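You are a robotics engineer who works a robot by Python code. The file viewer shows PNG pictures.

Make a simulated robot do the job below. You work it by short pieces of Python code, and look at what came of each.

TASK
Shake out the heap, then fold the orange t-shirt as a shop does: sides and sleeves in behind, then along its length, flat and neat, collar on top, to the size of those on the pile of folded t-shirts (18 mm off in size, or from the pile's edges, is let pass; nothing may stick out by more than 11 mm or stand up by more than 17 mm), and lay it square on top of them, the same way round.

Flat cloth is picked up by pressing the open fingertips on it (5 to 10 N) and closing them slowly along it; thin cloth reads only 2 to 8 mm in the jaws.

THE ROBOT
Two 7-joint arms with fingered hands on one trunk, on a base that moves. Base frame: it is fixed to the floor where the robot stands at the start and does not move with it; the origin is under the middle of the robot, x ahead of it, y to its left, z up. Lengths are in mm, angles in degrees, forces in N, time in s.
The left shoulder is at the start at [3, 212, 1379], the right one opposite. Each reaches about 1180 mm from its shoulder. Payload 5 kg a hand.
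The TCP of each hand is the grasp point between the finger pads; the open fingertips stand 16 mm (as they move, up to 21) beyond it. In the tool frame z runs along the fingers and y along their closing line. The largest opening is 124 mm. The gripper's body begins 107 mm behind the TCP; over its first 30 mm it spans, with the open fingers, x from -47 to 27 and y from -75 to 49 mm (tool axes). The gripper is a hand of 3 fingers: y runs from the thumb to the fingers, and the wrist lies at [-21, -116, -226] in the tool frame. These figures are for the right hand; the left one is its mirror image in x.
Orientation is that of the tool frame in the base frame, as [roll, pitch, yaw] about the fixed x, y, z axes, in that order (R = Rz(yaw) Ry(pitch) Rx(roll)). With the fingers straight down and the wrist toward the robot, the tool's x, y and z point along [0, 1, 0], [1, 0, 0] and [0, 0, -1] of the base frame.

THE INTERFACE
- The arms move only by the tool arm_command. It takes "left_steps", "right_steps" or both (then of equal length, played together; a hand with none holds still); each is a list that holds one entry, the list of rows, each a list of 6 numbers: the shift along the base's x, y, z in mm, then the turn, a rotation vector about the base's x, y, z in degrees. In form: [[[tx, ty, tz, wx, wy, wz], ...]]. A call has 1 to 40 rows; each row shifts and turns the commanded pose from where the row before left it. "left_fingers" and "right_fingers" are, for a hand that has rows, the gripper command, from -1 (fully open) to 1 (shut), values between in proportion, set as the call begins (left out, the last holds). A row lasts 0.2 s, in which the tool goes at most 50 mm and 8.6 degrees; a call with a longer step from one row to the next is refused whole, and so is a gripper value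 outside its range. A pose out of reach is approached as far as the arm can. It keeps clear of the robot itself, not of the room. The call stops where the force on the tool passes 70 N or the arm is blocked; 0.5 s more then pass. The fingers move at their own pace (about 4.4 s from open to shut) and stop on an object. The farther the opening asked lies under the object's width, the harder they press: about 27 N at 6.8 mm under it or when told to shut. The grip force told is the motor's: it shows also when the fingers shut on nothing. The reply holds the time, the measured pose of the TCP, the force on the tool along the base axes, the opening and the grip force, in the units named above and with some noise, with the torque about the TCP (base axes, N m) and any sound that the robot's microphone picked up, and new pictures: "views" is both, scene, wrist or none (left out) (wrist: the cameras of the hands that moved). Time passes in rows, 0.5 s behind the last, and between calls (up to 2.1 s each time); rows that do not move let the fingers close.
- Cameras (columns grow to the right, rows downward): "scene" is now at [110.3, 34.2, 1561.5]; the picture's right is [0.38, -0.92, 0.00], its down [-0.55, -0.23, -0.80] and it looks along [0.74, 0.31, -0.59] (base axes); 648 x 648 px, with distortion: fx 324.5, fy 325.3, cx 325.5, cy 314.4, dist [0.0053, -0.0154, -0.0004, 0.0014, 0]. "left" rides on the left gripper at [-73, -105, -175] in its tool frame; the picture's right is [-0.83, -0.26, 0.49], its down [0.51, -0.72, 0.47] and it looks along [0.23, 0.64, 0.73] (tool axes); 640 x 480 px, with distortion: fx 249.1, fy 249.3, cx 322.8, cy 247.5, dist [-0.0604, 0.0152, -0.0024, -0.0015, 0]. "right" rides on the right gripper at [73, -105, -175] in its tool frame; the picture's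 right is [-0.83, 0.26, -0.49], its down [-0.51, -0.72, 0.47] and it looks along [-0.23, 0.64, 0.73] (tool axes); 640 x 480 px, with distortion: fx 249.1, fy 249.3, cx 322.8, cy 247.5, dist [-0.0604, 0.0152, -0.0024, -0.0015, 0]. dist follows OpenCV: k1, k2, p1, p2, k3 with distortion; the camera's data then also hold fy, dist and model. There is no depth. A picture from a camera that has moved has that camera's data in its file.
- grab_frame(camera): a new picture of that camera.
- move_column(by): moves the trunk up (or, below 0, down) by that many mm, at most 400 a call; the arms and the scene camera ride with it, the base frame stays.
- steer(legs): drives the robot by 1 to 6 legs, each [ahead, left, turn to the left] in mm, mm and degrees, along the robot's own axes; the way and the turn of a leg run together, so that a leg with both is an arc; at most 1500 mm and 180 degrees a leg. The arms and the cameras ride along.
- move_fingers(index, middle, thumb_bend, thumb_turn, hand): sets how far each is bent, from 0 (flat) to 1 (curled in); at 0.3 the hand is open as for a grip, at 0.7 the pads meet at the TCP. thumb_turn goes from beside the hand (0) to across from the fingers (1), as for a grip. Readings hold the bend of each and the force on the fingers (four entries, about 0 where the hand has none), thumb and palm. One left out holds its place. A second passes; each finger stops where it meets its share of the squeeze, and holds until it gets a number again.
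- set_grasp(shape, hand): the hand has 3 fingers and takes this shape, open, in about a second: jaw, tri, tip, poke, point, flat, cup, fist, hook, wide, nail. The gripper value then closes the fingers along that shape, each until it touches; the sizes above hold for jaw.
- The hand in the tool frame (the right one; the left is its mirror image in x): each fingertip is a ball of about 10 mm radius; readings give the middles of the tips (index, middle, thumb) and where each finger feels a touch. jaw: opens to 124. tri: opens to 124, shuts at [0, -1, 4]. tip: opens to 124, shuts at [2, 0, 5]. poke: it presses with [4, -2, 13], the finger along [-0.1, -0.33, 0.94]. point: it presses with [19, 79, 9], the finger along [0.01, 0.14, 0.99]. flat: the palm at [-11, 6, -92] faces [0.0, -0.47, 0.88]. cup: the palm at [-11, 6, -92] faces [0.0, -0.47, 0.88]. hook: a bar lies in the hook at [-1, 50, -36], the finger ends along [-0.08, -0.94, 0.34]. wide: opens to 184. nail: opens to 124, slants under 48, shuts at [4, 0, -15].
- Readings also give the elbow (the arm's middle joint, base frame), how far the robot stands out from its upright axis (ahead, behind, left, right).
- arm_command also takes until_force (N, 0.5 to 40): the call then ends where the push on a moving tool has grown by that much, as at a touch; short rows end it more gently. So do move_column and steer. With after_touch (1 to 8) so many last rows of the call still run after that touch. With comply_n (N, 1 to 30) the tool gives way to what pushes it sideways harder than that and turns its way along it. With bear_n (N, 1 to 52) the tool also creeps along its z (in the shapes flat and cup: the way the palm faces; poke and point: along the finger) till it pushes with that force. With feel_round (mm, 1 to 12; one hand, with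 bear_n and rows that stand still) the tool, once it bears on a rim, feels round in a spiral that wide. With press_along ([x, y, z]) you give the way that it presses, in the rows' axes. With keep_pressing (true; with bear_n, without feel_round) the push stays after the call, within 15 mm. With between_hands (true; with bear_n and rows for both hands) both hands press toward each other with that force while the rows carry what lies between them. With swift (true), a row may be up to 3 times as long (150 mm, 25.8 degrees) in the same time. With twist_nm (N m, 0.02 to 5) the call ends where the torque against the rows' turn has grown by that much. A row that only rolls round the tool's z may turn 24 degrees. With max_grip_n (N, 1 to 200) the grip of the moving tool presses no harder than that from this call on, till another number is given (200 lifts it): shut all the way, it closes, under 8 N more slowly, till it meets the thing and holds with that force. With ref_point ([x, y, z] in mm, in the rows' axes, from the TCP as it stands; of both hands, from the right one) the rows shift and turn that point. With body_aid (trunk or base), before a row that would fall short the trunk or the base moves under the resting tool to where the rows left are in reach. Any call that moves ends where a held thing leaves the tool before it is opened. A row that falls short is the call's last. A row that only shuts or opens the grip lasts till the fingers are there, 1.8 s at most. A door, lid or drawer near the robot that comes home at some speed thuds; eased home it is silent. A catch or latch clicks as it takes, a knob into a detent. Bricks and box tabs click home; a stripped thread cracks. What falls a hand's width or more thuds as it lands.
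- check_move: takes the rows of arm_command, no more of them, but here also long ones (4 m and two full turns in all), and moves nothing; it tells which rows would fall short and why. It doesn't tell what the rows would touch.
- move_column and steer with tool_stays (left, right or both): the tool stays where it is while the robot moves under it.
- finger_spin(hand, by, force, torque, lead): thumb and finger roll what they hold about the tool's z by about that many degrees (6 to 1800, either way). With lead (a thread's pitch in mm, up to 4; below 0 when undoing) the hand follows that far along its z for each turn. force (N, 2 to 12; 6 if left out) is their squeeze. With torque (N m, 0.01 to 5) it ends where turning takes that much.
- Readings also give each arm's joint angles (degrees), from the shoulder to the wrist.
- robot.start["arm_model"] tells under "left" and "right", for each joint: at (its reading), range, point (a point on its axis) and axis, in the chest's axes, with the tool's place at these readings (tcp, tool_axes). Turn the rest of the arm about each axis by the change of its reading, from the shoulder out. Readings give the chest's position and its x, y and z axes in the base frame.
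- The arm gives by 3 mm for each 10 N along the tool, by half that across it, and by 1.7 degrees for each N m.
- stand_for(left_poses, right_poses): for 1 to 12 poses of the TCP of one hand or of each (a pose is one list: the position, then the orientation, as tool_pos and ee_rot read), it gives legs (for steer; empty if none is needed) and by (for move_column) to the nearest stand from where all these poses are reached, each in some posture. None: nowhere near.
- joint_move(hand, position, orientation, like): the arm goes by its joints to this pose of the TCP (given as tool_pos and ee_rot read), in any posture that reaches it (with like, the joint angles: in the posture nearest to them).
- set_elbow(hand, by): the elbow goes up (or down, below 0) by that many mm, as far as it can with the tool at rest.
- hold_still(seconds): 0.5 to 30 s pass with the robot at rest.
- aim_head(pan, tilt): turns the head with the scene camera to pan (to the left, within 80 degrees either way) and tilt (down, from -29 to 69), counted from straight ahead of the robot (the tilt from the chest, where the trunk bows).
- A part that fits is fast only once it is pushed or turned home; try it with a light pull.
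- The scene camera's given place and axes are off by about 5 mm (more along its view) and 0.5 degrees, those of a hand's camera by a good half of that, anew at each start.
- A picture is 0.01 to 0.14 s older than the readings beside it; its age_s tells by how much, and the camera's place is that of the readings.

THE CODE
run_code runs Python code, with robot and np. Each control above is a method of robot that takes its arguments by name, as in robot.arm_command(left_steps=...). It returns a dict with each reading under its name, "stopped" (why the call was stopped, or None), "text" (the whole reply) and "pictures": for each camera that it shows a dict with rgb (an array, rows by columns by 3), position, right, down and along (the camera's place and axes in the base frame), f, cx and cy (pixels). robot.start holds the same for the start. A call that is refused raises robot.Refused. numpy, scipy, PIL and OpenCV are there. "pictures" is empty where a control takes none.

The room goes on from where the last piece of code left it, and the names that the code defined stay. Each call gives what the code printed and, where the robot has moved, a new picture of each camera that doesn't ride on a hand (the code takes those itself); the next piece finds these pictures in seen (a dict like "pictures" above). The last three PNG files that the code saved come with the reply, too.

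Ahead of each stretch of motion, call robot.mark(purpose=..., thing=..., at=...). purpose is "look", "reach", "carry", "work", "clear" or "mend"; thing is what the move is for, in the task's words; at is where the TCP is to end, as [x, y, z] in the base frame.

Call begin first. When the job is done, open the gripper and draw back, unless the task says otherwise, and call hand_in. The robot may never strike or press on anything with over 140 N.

Request:
begin()

```text
The code runs in /workdir/runs/start0.
t: 0.0
left_tool_pos: [613.9, 586.0, 1110.6]
left_ee_rot: [179.9, 0.3, 90.3]
left_contact_force: [0.0, 0.0, 0.0]
left_torque: [0.0, 0.0, 0.0]
left_width: 123.7
left_grip_force: 0.1
left_shape: jaw
left_bend: [0.3, 0.3, 0.3, 0.97]
left_finger forces: [0.0, 0.1, 0.0, 0.0, 0.0, 0.0]
left_fingertips: [[-8.3, 70.8, 3.7], [15.1, 70.8, 5.1], [-0.4, -71.7, 2.0]]
left_joint angles: [28.5, 38.4, 21.1, 102.0, 41.3, -97.4, -8.1]
left_elbow: [170.1, 518.9, 1050.9]
right_tool_pos: [802.2, 8.1, 1036.7]
right_ee_rot: [179.9, -0.1, 90.1]
right_contact_force: [0.0, 0.0, 0.0]
right_torque: [0.0, 0.0, 0.0]
right_width: 123.7
right_grip_force: 0.0
right_shape: jaw
right_bend: [0.3, 0.3, 0.3, 0.97]
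right_finger forces: [0.0, 0.0, 0.1, 0.0, 0.1, 0.0]
right_fingertips: [[8.7, 70.8, 4.4], [-15.6, 72.9, 5.2], [0.1, -72.3, 2.0]]
right_joint angles: [58.5, 14.1, -45.9, 86.3, 20.4, -86.9, 42.8]
right_elbow: [388.0, -302.9, 1108.1]
trunk travel left (down, up): [-563.0, 0.0]
robot x, y, heading: [3.4, -1.1, -0.0]
stands out: [900.0, 260.0, 670.0, 390.0]
chest position: [-17.1, 0.1, 1381.2]
chest axes: [[0.9931, 0.0, -0.1172], [0.0, 1.0, 0.0], [0.1172, 0.0, 0.9931]]
head pan, tilt: [22.4, 36.4]
at 0 s; pictures: scene
```

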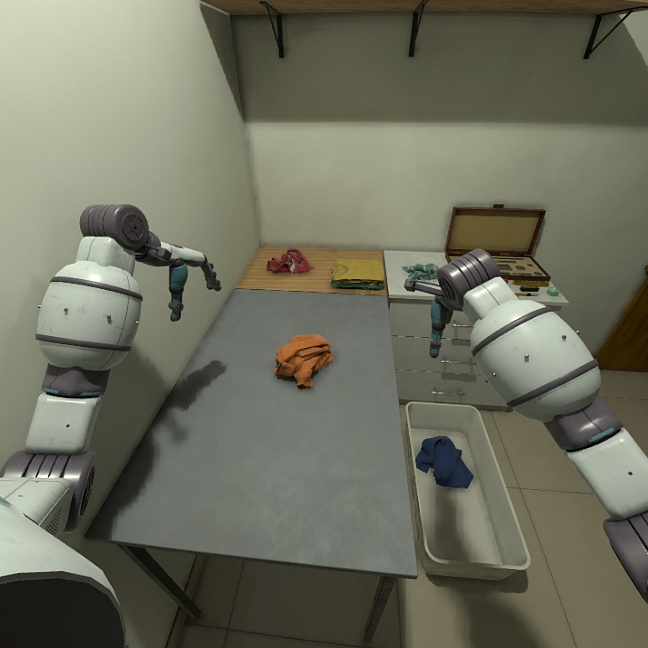

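```python
import json, os
from PIL import Image
print(robot.start.keys())
for k,v in robot.start.items():
    if k not in ('pictures','text'): print(k, v)
p=robot.start['pictures']['scene']
print({k:v for k,v in p.items() if k!='rgb'})
Image.fromarray(p['rgb']).resize((1296,1296),Image.LANCZOS).save('s0.png')
L=robot.grab_frame(camera='left'); R=robot.grab_frame(camera='right')
print(L.keys())
Image.fromarray(L['pictures']['left']['rgb']).save('l0.png')
Image.fromarray(R['pictures']['right']['rgb']).save('r0.png')
print({k:v for k,v in L['pictures']['left'].items() if k!='rgb'})
print({k:v for k,v in R['pictures']['right'].items() if k!='rgb'})
```

```text
dict_keys(['stopped', 'text', 't', 'left_tool_pos', 'left_ee_rot', 'left_contact_force', 'left_torque', 'left_width', 'left_grip_force', 'left_shape', 'left_bend', 'left_finger forces', 'left_fingertips', 'left_joint angles', 'left_elbow', 'right_tool_pos', 'right_ee_rot', 'right_contact_force', 'right_torque', 'right_width', 'right_grip_force', 'right_shape', 'right_bend', 'right_finger forces', 'right_fingertips', 'right_joint angles', 'right_elbow', 'trunk travel left (down, up)', 'robot x, y, heading', 'stands out', 'chest position', 'chest axes', 'head pan, tilt', 'pictures', 'arm_model'])
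stopped None
t 0.0
left_tool_pos [613.9, 586.0, 1110.6]
left_ee_rot [179.9, 0.3, 90.3]
left_contact_force [0.0, 0.0, 0.0]
left_torque [0.0, 0.0, 0.0]
left_width 123.7
left_grip_force 0.1
left_shape jaw
left_bend [0.3, 0.3, 0.3, 0.97]
left_finger forces [0.0, 0.1, 0.0, 0.0, 0.0, 0.0]
left_fingertips [[-8.3, 70.8, 3.7], [15.1, 70.8, 5.1], [-0.4, -71.7, 2.0]]
left_joint angles [28.5, 38.4, 21.1, 102.0, 41.3, -97.4, -8.1]
left_elbow [170.1, 518.9, 1050.9]
right_tool_pos [802.2, 8.1, 1036.7]
right_ee_rot [179.9, -0.1, 90.1]
right_contact_force [0.0, 0.0, 0.0]
right_torque [0.0, 0.0, 0.0]
right_width 123.7
right_grip_force 0.0
right_shape jaw
right_bend [0.3, 0.3, 0.3, 0.97]
right_finger forces [0.0, 0.0, 0.1, 0.0, 0.1, 0.0]
right_fingertips [[8.7, 70.8, 4.4], [-15.6, 72.9, 5.2], [0.1, -72.3, 2.0]]
right_joint angles [58.5, 14.1, -45.9, 86.3, 20.4, -86.9, 42.8]
right_elbow [388.0, -302.9, 1108.1]
trunk travel left (down, up) [-563.0, 0.0]
robot x, y, heading [3.4, -1.1, -0.0]
stands out [900.0, 260.0, 670.0, 390.0]
chest position [-17.1, 0.1, 1381.2]
chest axes [[0.9931, 0.0, -0.1172], [0.0, 1.0, 0.0], [0.1172, 0.0, 0.9931]]
head pan, tilt [22.4, 36.4]
arm_model {'left': {'at': [28.52, 38.4, 21.14, 102.04, 41.3, -97.39, -8.15], 'range': [[-66.0, 170.0], [-23.0, 147.0], [-147.0, 147.0], [2.0, 144.0], [-164.0, 164.0], [-115.0, 115.0], [-172.0, 172.0]], 'point': [[20.0, 127.9, 0.0], [20.0, 211.7, 0.0], [73.7, 300.9, -98.8], [224.6, 519.0, -306.4], [330.5, 563.7, -216.7], [516.3, 607.8, 15.0], [554.4, 607.8, -24.7]], 'axis': [[0.0, -1.0, 0.0], [0.8787, 0.0, 0.4774], [-0.3742, -0.6211, 0.6886], [0.5935, -0.731, -0.3368], [-0.6188, -0.147, -0.7716], [0.1063, -0.989, 0.1031], [-0.6922, 0.0008, 0.7217]], 'slides': [False, False, False, False, False, False, False], 'tcp': [658.1, 586.0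, -195.1], 'tool_axes': [[-0.0041, 1.0, -0.0051], [0.993, 0.0047, 0.1184], [0.1184, -0.0046, -0.9929]]}, 'right': {'at': [58.55, 14.1, -45.85, 86.33, 20.39, -86.91, 42.78], 'range': [[-66.0, 170.0], [-23.0, 147.0], [-147.0, 147.0], [2.0, 144.0], [-164.0, 164.0], [-115.0, 115.0], [-172.0, 172.0]], 'point': [[20.0, -128.0, 0.0], [20.0, -211.7, 0.0], [138.7, -246.7, -72.6], [434.2, -303.3, -224.1], [542.4, -217.7, -177.0], [712.0, -13.8, -36.0], [750.1, -13.7, -75.7]], 'axis': [[0.0, -1.0, 0.0], [-0.5218, 0.0, -0.8531], [0.8274, -0.2436, -0.5061], [0.2297, -0.6755, 0.7006], [0.5645, 0.6789, 0.4695], [0.4915, -0.7334, 0.4696], [0.6926, 0.0023, -0.7213]], 'slides': [False, False, False, False, False, False, False], 'tcp': [853.7, 8.1, -246.1], 'tool_axes': [[-0.0022, 1.0, 0.0011], [0.9929, 0.002, 0.1191], [0.1191, 0.0014, -0.9929]]}}
{'position': array([ 110.3,   34.2, 1561.5]), 'right': array([ 0.3804, -0.9248,  0.    ]), 'down': array([-0.5493, -0.2259, -0.8045]), 'along': array([ 0.744 ,  0.306 , -0.5939]), 'f': 324.5, 'cx': 325.5, 'cy': 314.4, 'fy': 325.3, 'dist': array([ 0.0053, -0.0154, -0.0004,  0.0014,  0.    ]), 'model': 'radial', 'age_s': 0.108}
dict_keys(['stopped', 'text', 'taken', 'pictures'])
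{'position': array([ 509.7,  513.3, 1286. ]), 'right': array([-0.2574, -0.8331, -0.4896]), 'down': array([-0.7235,  0.502 , -0.4739]), 'along': array([ 0.6405,  0.2323, -0.732 ]), 'f': 249.1, 'cx': 322.8, 'cy': 247.5, 'fy': 249.3, 'dist': array([-0.0604,  0.0152, -0.0024, -0.0015,  0.    ]), 'model': 'radial', 'age_s': 0.099}
{'position': array([ 696.8,   81.1, 1211.1]), 'right': array([ 0.2628, -0.8307,  0.4909]), 'down': array([-0.7197, -0.5076, -0.4735]), 'along': array([ 0.6425, -0.2288, -0.7312]), 'f': 249.1, 'cx': 322.8, 'cy': 247.5, 'fy': 249.3, 'dist': array([-0.0604,  0.0152, -0.0024, -0.0015,  0.    ]), 'model': 'radial', 'age_s': 0.098}
at 0 s; pictures: s0.png, l0.png, r0.png
```

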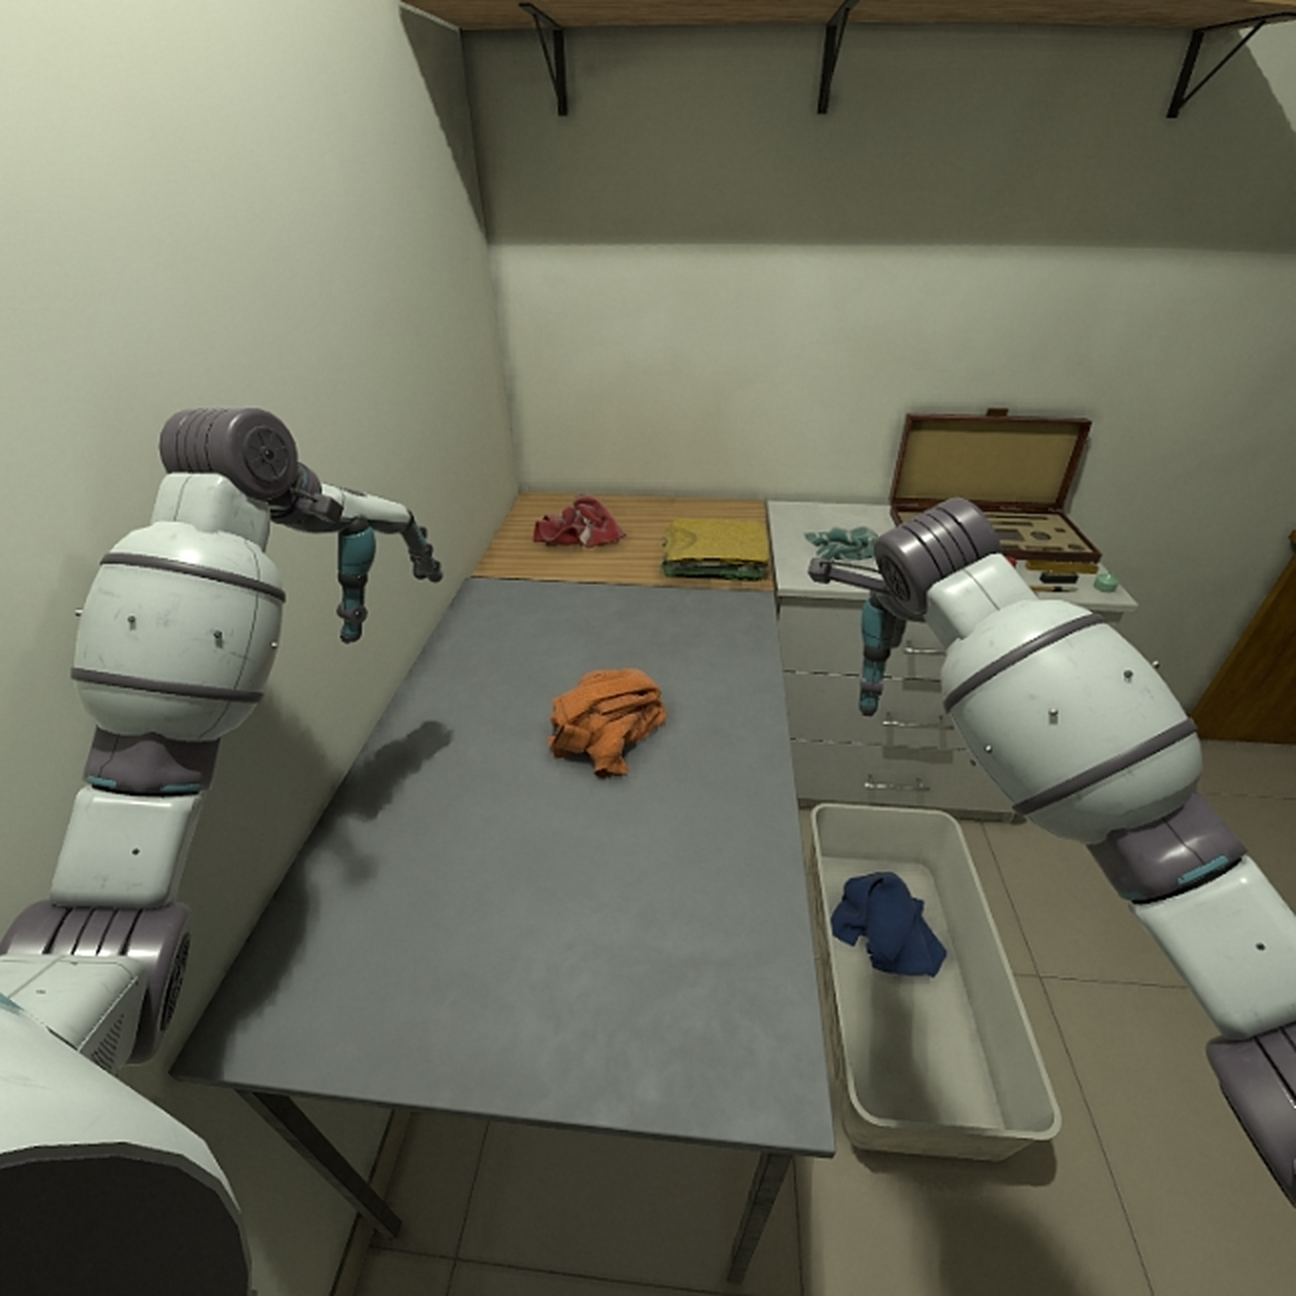

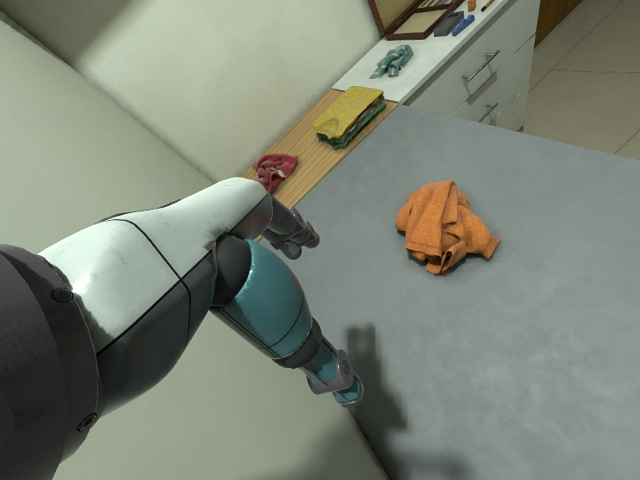

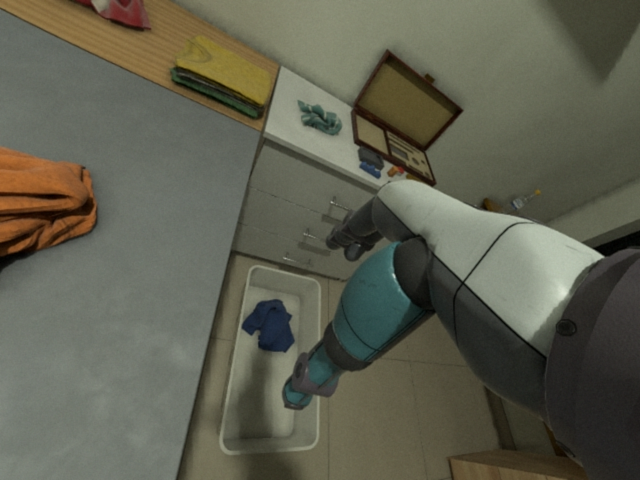

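```python
import cv2
from scipy.spatial.transform import Rotation as Rot
def Kof(p): return np.array([[p['f'],0,p['cx']],[0,p.get('fy',p['f']),p['cy']],[0,0,1.]])
def Rof(p): return np.array([p['right'],p['down'],p['along']],float)
def ray(p,u,v):
    xy=cv2.undistortPointsIter(np.array([[[u,v]]],float),Kof(p),np.array(p['dist'],float),None,None,(3,100,1e-9))[0,0]
    d=Rof(p).T@np.array([xy[0],xy[1],1.]); return np.array(p['position'],float), d/np.linalg.norm(d)
def onz(p,u,v,z):
    o,d=ray(p,u,v); return o+d*(z-o[2])/d[2]
def proj(p,P):
    P=np.atleast_2d(np.array(P,float)); c=(P-np.array(p['position']))@Rof(p).T
    x=c[:,0]/c[:,2]; y=c[:,1]/c[:,2]; k1,k2,p1,p2,k3=p['dist']; r2=x*x+y*y
    s=1+k1*r2+k2*r2*r2+k3*r2**3
    xd=x*s+2*p1*x*y+p2*(r2+2*x*x); yd=y*s+p1*(r2+2*y*y)+2*p2*x*y
    uv=np.c_[p['f']*xd+p['cx'],p.get('fy',p['f'])*yd+p['cy']]
    uv[(c[:,2]<=1)|(r2>3.4)]=-1e4
    return uv
def tri(*obs):
    A=np.zeros((3,3));b=np.zeros(3);rs=[]
    for p,u,v in obs:
        o,d=ray(p,u,v);M=np.eye(3)-np.outer(d,d);A+=M;b+=M@o;rs.append((o,M))
    X=np.linalg.solve(A,b);return X.round(1),[round(float(np.linalg.norm(M@(X-o))),1) for o,M in rs]
def crop(p,box,s,name,grid=20):
    x0,y0,x1,y1=box
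    im=np.array(Image.fromarray(p['rgb']).crop(box).resize(((x1-x0)*s,(y1-y0)*s),Image.BICUBIC))
    if grid:
        for x in range((x0//grid+1)*grid,x1,grid):
            X=int((x-x0+.5)*s);cv2.line(im,(X,0),(X,8),(255,255,0),1);cv2.putText(im,str(x),(X-12,20),0,.4,(255,255,0),1)
        for y in range((y0//grid+1)*grid,y1,grid):
            Y=int((y-y0+.5)*s);cv2.line(im,(0,Y),(8,Y),(255,255,0),1);cv2.putText(im,str(y),(10,Y+4),0,.4,(255,255,0),1)
    Image.fromarray(im).save(name);return im
S0=robot.start['pictures']['scene'];L0=L['pictures']['left'];R0=R['pictures']['right']
crop(S0,(240,220,420,320),7,'a.png');crop(L0,(280,60,440,180),7,'b.png');crop(R0,(140,20,300,150),7,'c.png')
```

```text
at 0 s; pictures: a.png, b.png, c.png
```

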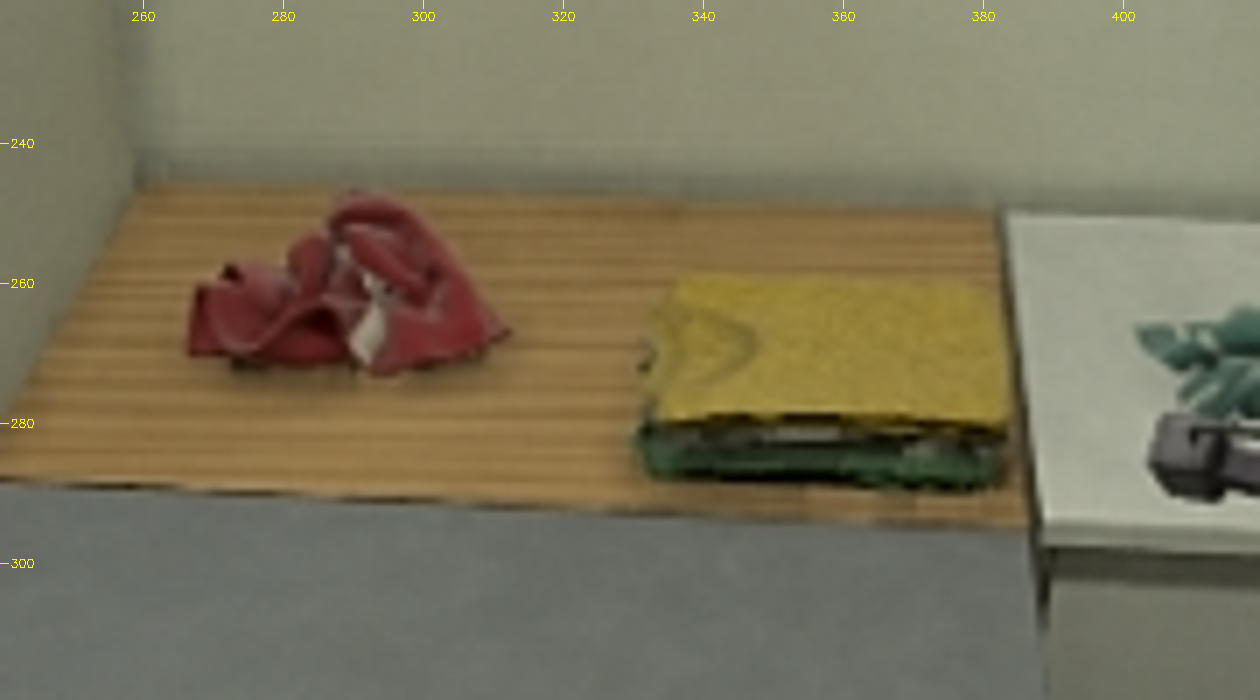

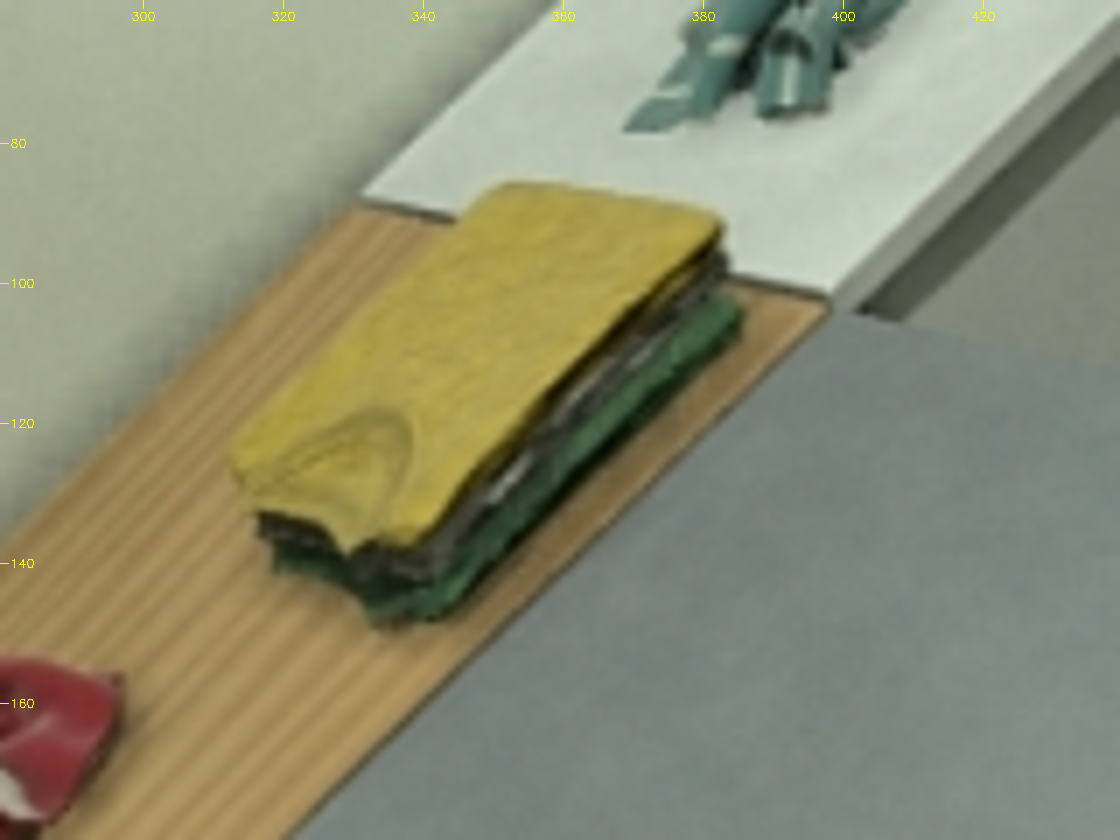

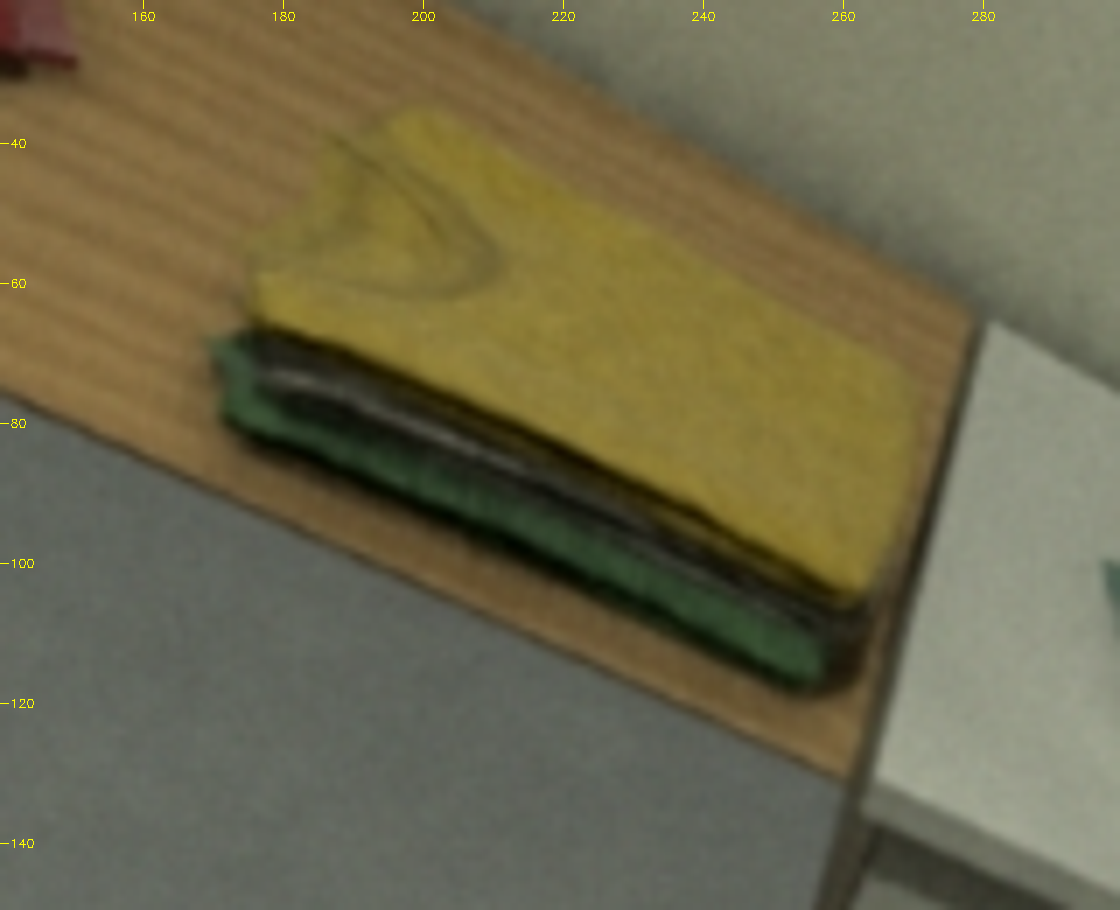

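```python
print('table far right',tri((S0,386.5,295),(L0,398,104),(R0,260.3,131)))
print('wood far right',tri((S0,382,249.5),(L0,330.5,89),(R0,279,65)))
print('white near left',tri((S0,388.5,294),(L0,398.3,101.3),(R0,264,130.5)))
print('pile near right',tri((S0,383.5,279.5),(L0,382.5,91),(R0,262,104)))
print('pile far right',tri((S0,378,259.5),(L0,351.5,85.5),(R0,270,73)))
print('pile far left',tri((S0,336,258.5),(L0,312,125),(R0,198,34.5)))
print('pile near left',tri((S0,333,279),(L0,338.5,137),(R0,175.5,64)))
print('collar low',tri((S0,347,269),(L0,335,118),(R0,211,57)))
for z in (800,820,850):
    print(z,[onz(S0,u,v,z).round() for u,v in [(86,536),(417,576),(386.5,295),(235,288),(259.5,246),(382,249.5)]])
```

```text
table far right (array([1343.6,  241.8,  768.9]), [4.4, 4.5, 5.4])
wood far right (array([1787.8,  375.3,  770. ]), [5.9, 3.9, 6.6])
white near left (array([1352.8,  235. ,  771. ]), [4.6, 4.8, 5.4])
pile near right (array([1370.7,  269.4,  827.2]), [3.7, 4.5, 5.4])
pile far right (array([1527.2,  328.9,  838.6]), [12.1, 3.4, 10.9])
pile far left (array([1481.2,  534.3,  826.5]), [7.1, 3.4, 5.6])
pile near left (array([1300. ,  478. ,  821.5]), [8.4, 4.8, 6.5])
collar low (array([1405.4,  449.6,  829.9]), [8.4, 4.9, 5.3])
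800 [array([163., 593., 800.]), array([360., -50., 800.]), array([1293.,  238.,  800.]), array([1093.,  873.,  800.]), array([1512., 1005.,  800.]), array([1725.,  368.,  800.])]
820 [array([161., 578., 820.]), array([353., -48., 820.]), array([1262.,  232.,  820.]), array([1068.,  851.,  820.]), array([1476.,  980.,  820.]), array([1683.,  360.,  820.])]
850 [array([159., 556., 850.]), array([343., -44., 850.]), array([1216.,  224.,  850.]), array([1029.,  818.,  850.]), array([1420.,  942.,  850.]), array([1619.,  346.,  850.])]
at 0 s; pictures: none, as the robot has not moved
```

```python
ZT=770
C=[onz(S0,u,v,ZT) for u,v in [(86,536),(417,576),(386.5,295),(235,288),(259.5,246),(382,249.5)]]
print(np.round(C))
for a,b in [(1,2),(0,3),(1,0),(2,3),(2,5)]:
    d=C[b]-C[a];print(a,b,np.linalg.norm(d).round(),np.degrees(np.arctan2(d[1],d[0])).round(2))
TH=np.radians(17.0)
def T2B(P):
    P=np.array(P,float);c,s=np.cos(TH),np.sin(TH);Q=P.copy();Q[...,0]=c*P[...,0]-s*P[...,1];Q[...,1]=s*P[...,0]+c*P[...,1];return Q
def B2T(P):
    P=np.array(P,float);c,s=np.cos(TH),np.sin(TH);Q=P.copy();Q[...,0]=c*P[...,0]+s*P[...,1];Q[...,1]=-s*P[...,0]+c*P[...,1];return Q
print(B2T(np.array(C)).round())
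def ortho(p,z,ur,vr,s=1.0,name=None,grid=100,lines=True,gain=1.0):
    # picture: up = +u, left = +v
    H=int((ur[1]-ur[0])*s);W=int((vr[1]-vr[0])*s)
    uu=ur[1]-(np.arange(H)+.5)/s;vv=vr[1]-(np.arange(W)+.5)/s
    U,V=np.meshgrid(uu,vv,indexing='ij')
    uv=proj(p,T2B(np.c_[U.ravel(),V.ravel(),np.full(U.size,z)])).astype(np.float32)
    im=cv2.remap(p['rgb'],uv[:,0].reshape(H,W),uv[:,1].reshape(H,W),cv2.INTER_CUBIC)
    im=np.clip(im.astype(float)*gain,0,255).astype(np.uint8)
    if grid:
        ov=im.copy()
        for u in range(int(np.ceil(ur[0]/grid))*grid,int(ur[1])+1,grid):
            Y=int((ur[1]-u)*s);cv2.line(ov,(0,Y),(W if lines else 10,Y),(0,255,255),1)
        for v in range(int(np.ceil(vr[0]/grid))*grid,int(vr[1])+1,grid):
            X=int((vr[1]-v)*s);cv2.line(ov,(X,0),(X,H if lines else 10),(0,255,255),1)
        im=cv2.addWeighted(ov,.3,im,.7,0)
        for u in range(int(np.ceil(ur[0]/grid))*grid,int(ur[1])+1,grid):
            Y=int((ur[1]-u)*s);cv2.putText(im,str(u),(2,Y-2),0,.42,(255,255,0),1)
        for v in range(int(np.ceil(vr[0]/grid))*grid,int(vr[1])+1,grid):
            X=int((vr[1]-v)*s);cv2.putText(im,str(v),(X+2,12),0,.42,(255,255,0),1)
    if name: Image.fromarray(im).save(name)
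    return im
ortho(S0,ZT,(100,1900),(-700,700),0.6,'a.png');ortho(S0,0,(0,1900),(-1200,700),0.55,'b.png')
crop(L0,(380,165,520,290),8,'c.png')
```

```text
[[ 165.  615.  770.]
 [ 370.  -53.  770.]
 [1340.  246.  770.]
 [1132.  906.  770.]
 [1568. 1044.  770.]
 [1789.  381.  770.]]
1 2 1015.0 17.12
0 3 1010.0 16.78
1 0 699.0 107.05
2 3 693.0 107.46
2 5 469.0 16.84
[[ 337.  540.  770.]
 [ 338. -159.  770.]
 [1353. -157.  770.]
 [1348.  536.  770.]
 [1804.  540.  770.]
 [1822. -158.  770.]]
at 0 s; pictures: a.png, b.png, c.png
```

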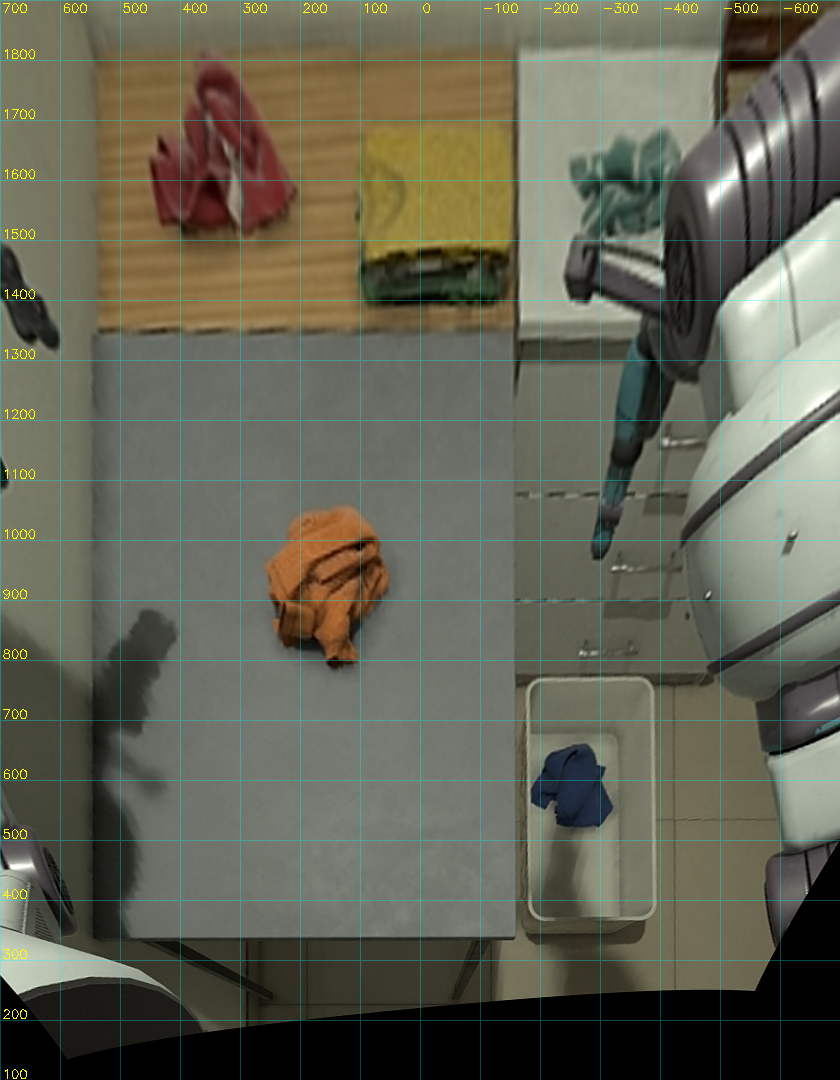

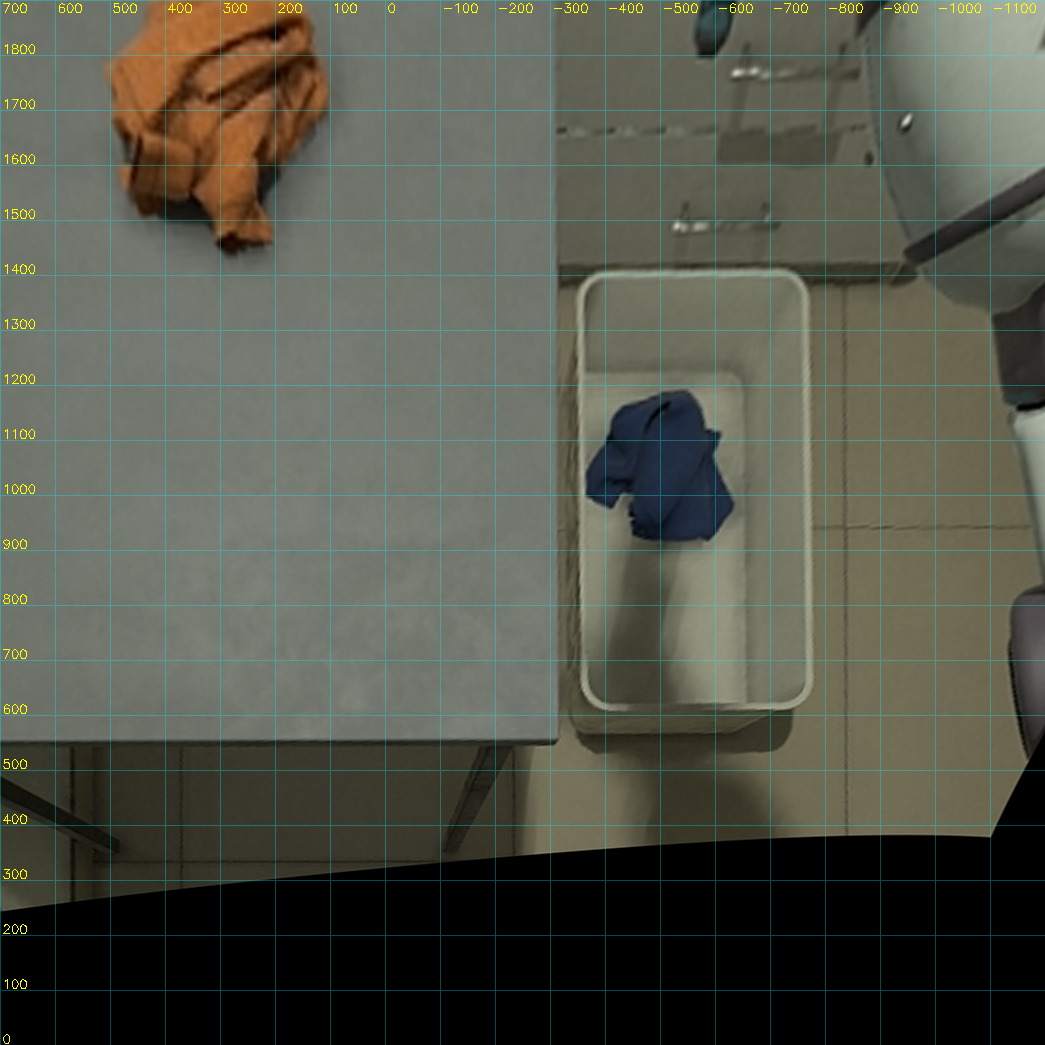

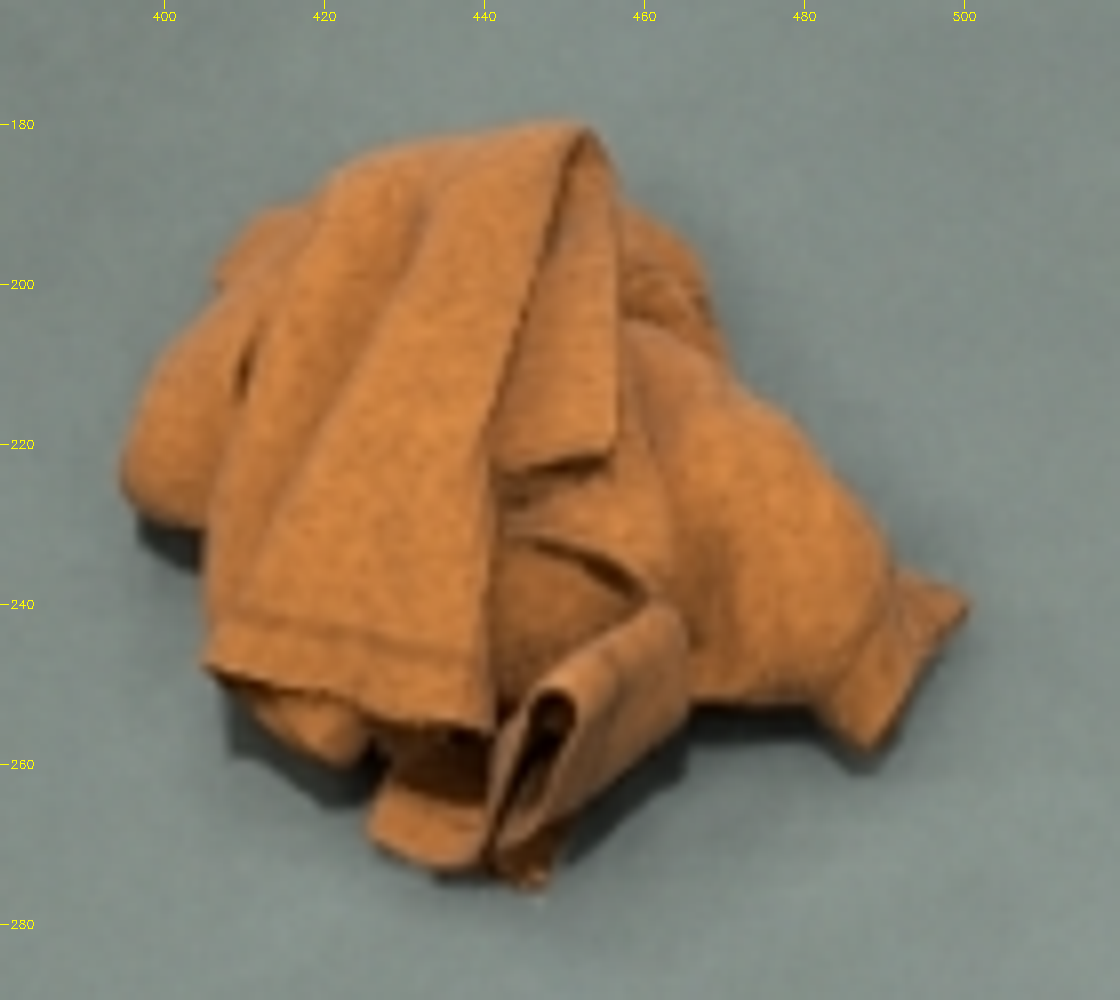

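```python
def Rtool(yaw=0,pitch=0,roll=0):
    # table frame: fingers down, thumb->fingers along +u turned by yaw; pitch>0 leans the finger direction forward
    R0=np.array([[0,1,0],[1,0,0],[0,0,-1.]]).T
    return (Rot.from_euler('z',np.degrees(TH)+yaw,degrees=True)*Rot.from_euler('y',-pitch,degrees=True)*Rot.from_euler('x',roll,degrees=True)).as_matrix()@R0
def eul(Rm): return Rot.from_matrix(Rm).as_euler('xyz',degrees=True)
def pose(P,Rm): return [float(x) for x in list(T2B(P))+list(eul(Rm))]
for pitch in (0,30,60):
  for u in (600,900,1100,1300,1400,1480,1570):
    r=robot.stand_for(left_poses=[pose([u,70,840],Rtool(0,pitch))],right_poses=[pose([u,-130,840],Rtool(0,pitch))])
    print(pitch,u,r['text'][:300])
```

```text
0 600 legs: []
by: 0.0
0 900 legs: [[75.0, 75.0, 0.0]]
by: -100.0
0 1100 legs: [[150.0, 225.0, 0.0]]
by: -300.0
0 1300 legs: [[525.0, 300.0, 0.0]]
by: 0.0
0 1400 legs: [[675.0, 225.0, 0.0]]
by: 0.0
0 1480 legs: [[525.0, 300.0, 0.0]]
by: -400.0
0 1570 legs: [[600.0, 300.0, 0.0]]
by: -400.0
30 600 legs: []
by: 0.0
30 900 legs: []
by: -200.0
30 1100 legs: [[75.0, 75.0, 0.0]]
by: -400.0
30 1300 legs: [[300.0, 300.0, 0.0]]
by: -300.0
30 1400 legs: [[600.0, 225.0, 0.0]]
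by: 0.0
30 1480 legs: [[675.0, 225.0, 0.0]]
by: 0.0
30 1570 legs: [[525.0, 300.0, 0.0]]
by: -400.0
60 600 legs: []
by: 0.0
60 900 legs: []
by: -200.0
60 1100 legs: [[75.0, 0.0, 0.0]]
by: -400.0
60 1300 legs: [[300.0, 300.0, 0.0]]
by: -300.0
60 1400 legs: [[675.0, 225.0, 0.0]]
by: 0.0
60 1480 legs: [[525.0, 300.0, 0.0]]
by: -400.0
60 1570 legs: [[525.0, 300.0, 0.0]]
by: -400.0
at 0 s; pictures: scene
```

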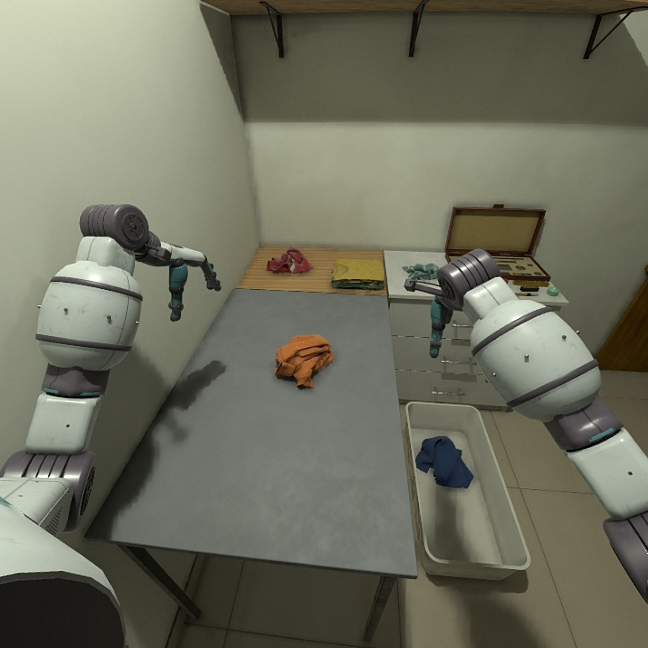

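```python
robot.mark(purpose='look',thing='floor beside the table',at=[802,8,1037])
r=robot.aim_head(pan=-45,tilt=62)
S1=r['pictures']['scene'];print({k:v for k,v in S1.items() if k!='rgb'})
ortho(S1,0,(-800,1900),(-2200,700),0.4,'a.png',grid=200);ortho(R0,0,(-800,1900),(-2200,700),0.4,'b.png',grid=200,gain=1.5)
```

```text
{'position': array([  73.7,  -46.7, 1526.2]), 'right': array([-0.7064, -0.7079,  0.    ]), 'down': array([-0.6245,  0.6232, -0.4708]), 'along': array([ 0.3333, -0.3326, -0.8822]), 'f': 324.5, 'cx': 325.5, 'cy': 314.4, 'fy': 325.3, 'dist': array([ 0.0053, -0.0154, -0.0004,  0.0014,  0.    ]), 'model': 'radial', 'age_s': 0.09}
at 2 s; pictures: scene, a.png, b.png
```

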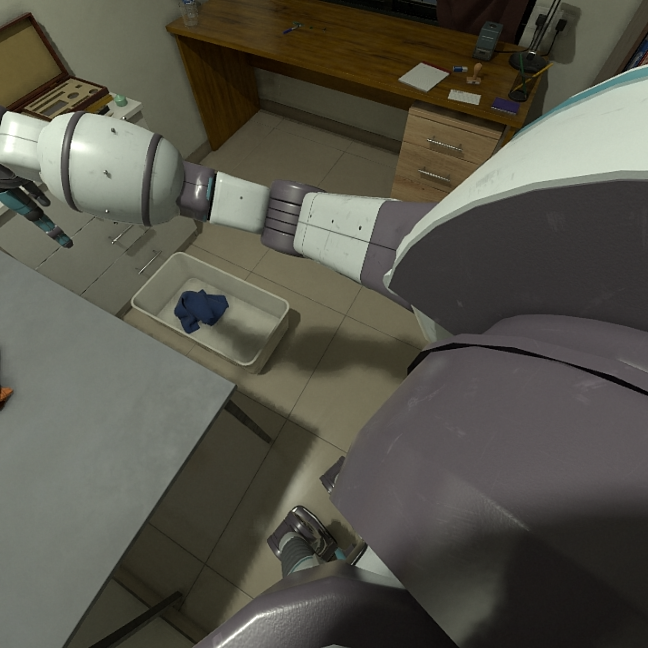

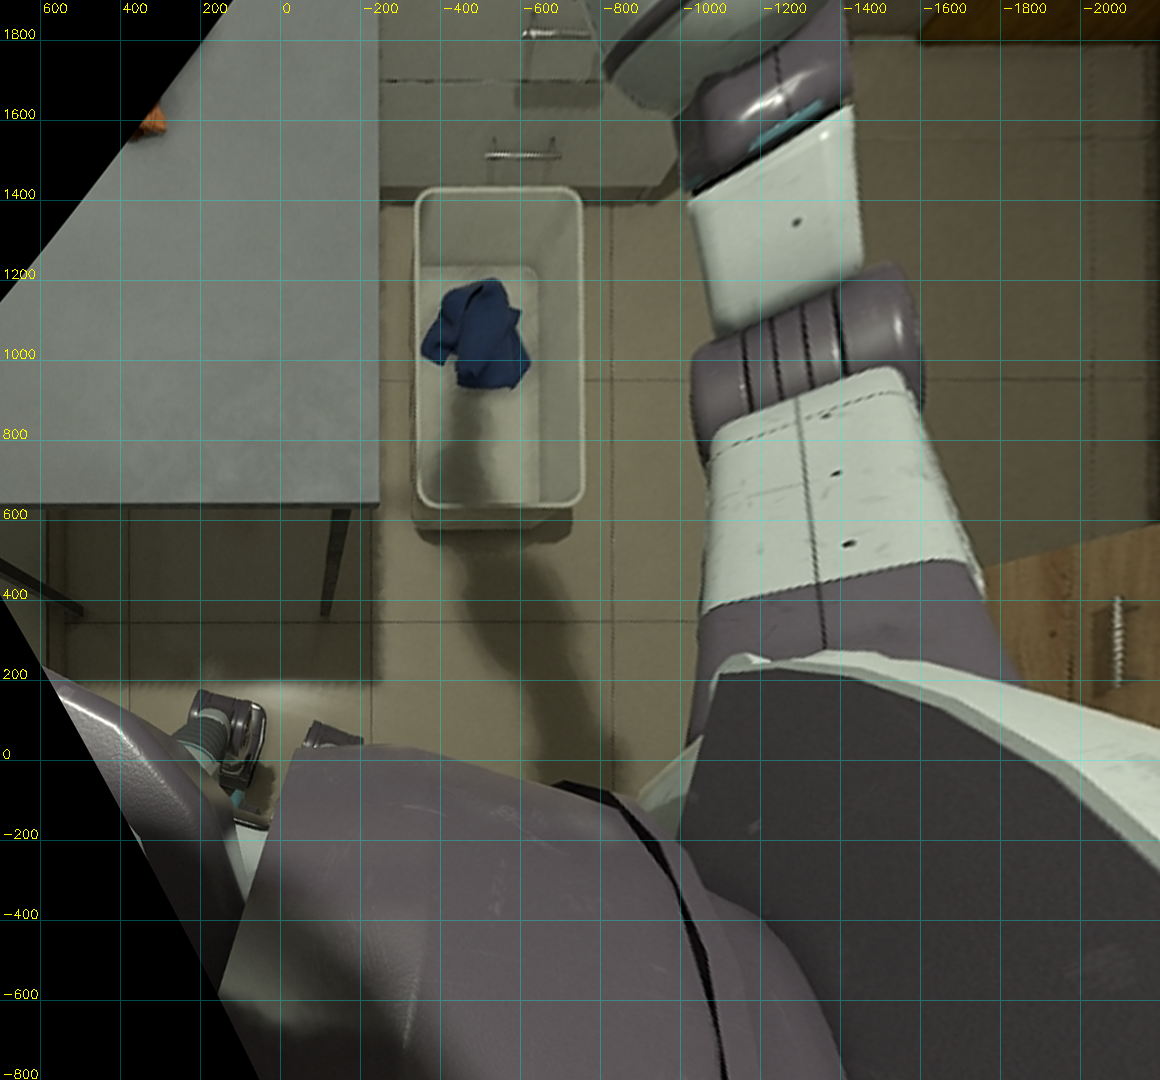

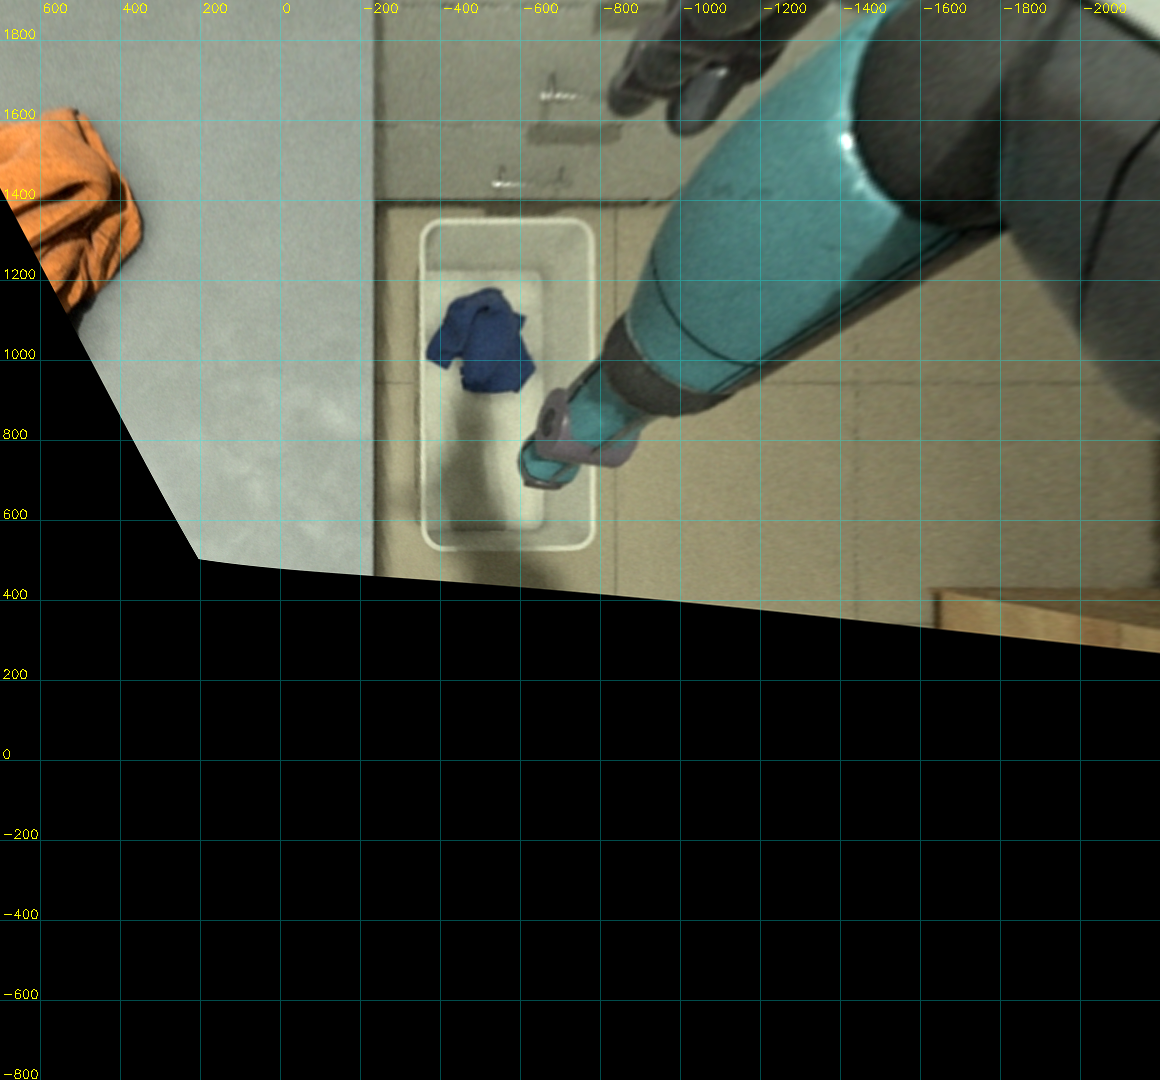

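```python
ims=[ortho(p,826,(1320,1660),(-200,140),1.5,grid=50,gain=g) for p,g in ((S0,1.2),(L0,1),(R0,1.4))]
Image.fromarray(np.hstack(ims)).save('a.png')
def avg(cam,n=6):
    ps=[robot.grab_frame(camera=cam)['pictures'][cam] for i in range(n)]
    p=dict(ps[-1]);p['rgb']=np.mean([q['rgb'] for q in ps],0).round().astype(np.uint8);return p
crop(S0,(265,325,345,395),12,'b.png',grid=10)
crop(R0,(0,135,110,275),7,'c.png',grid=10)
```

```text
at 2 s; pictures: a.png, b.png, c.png
```

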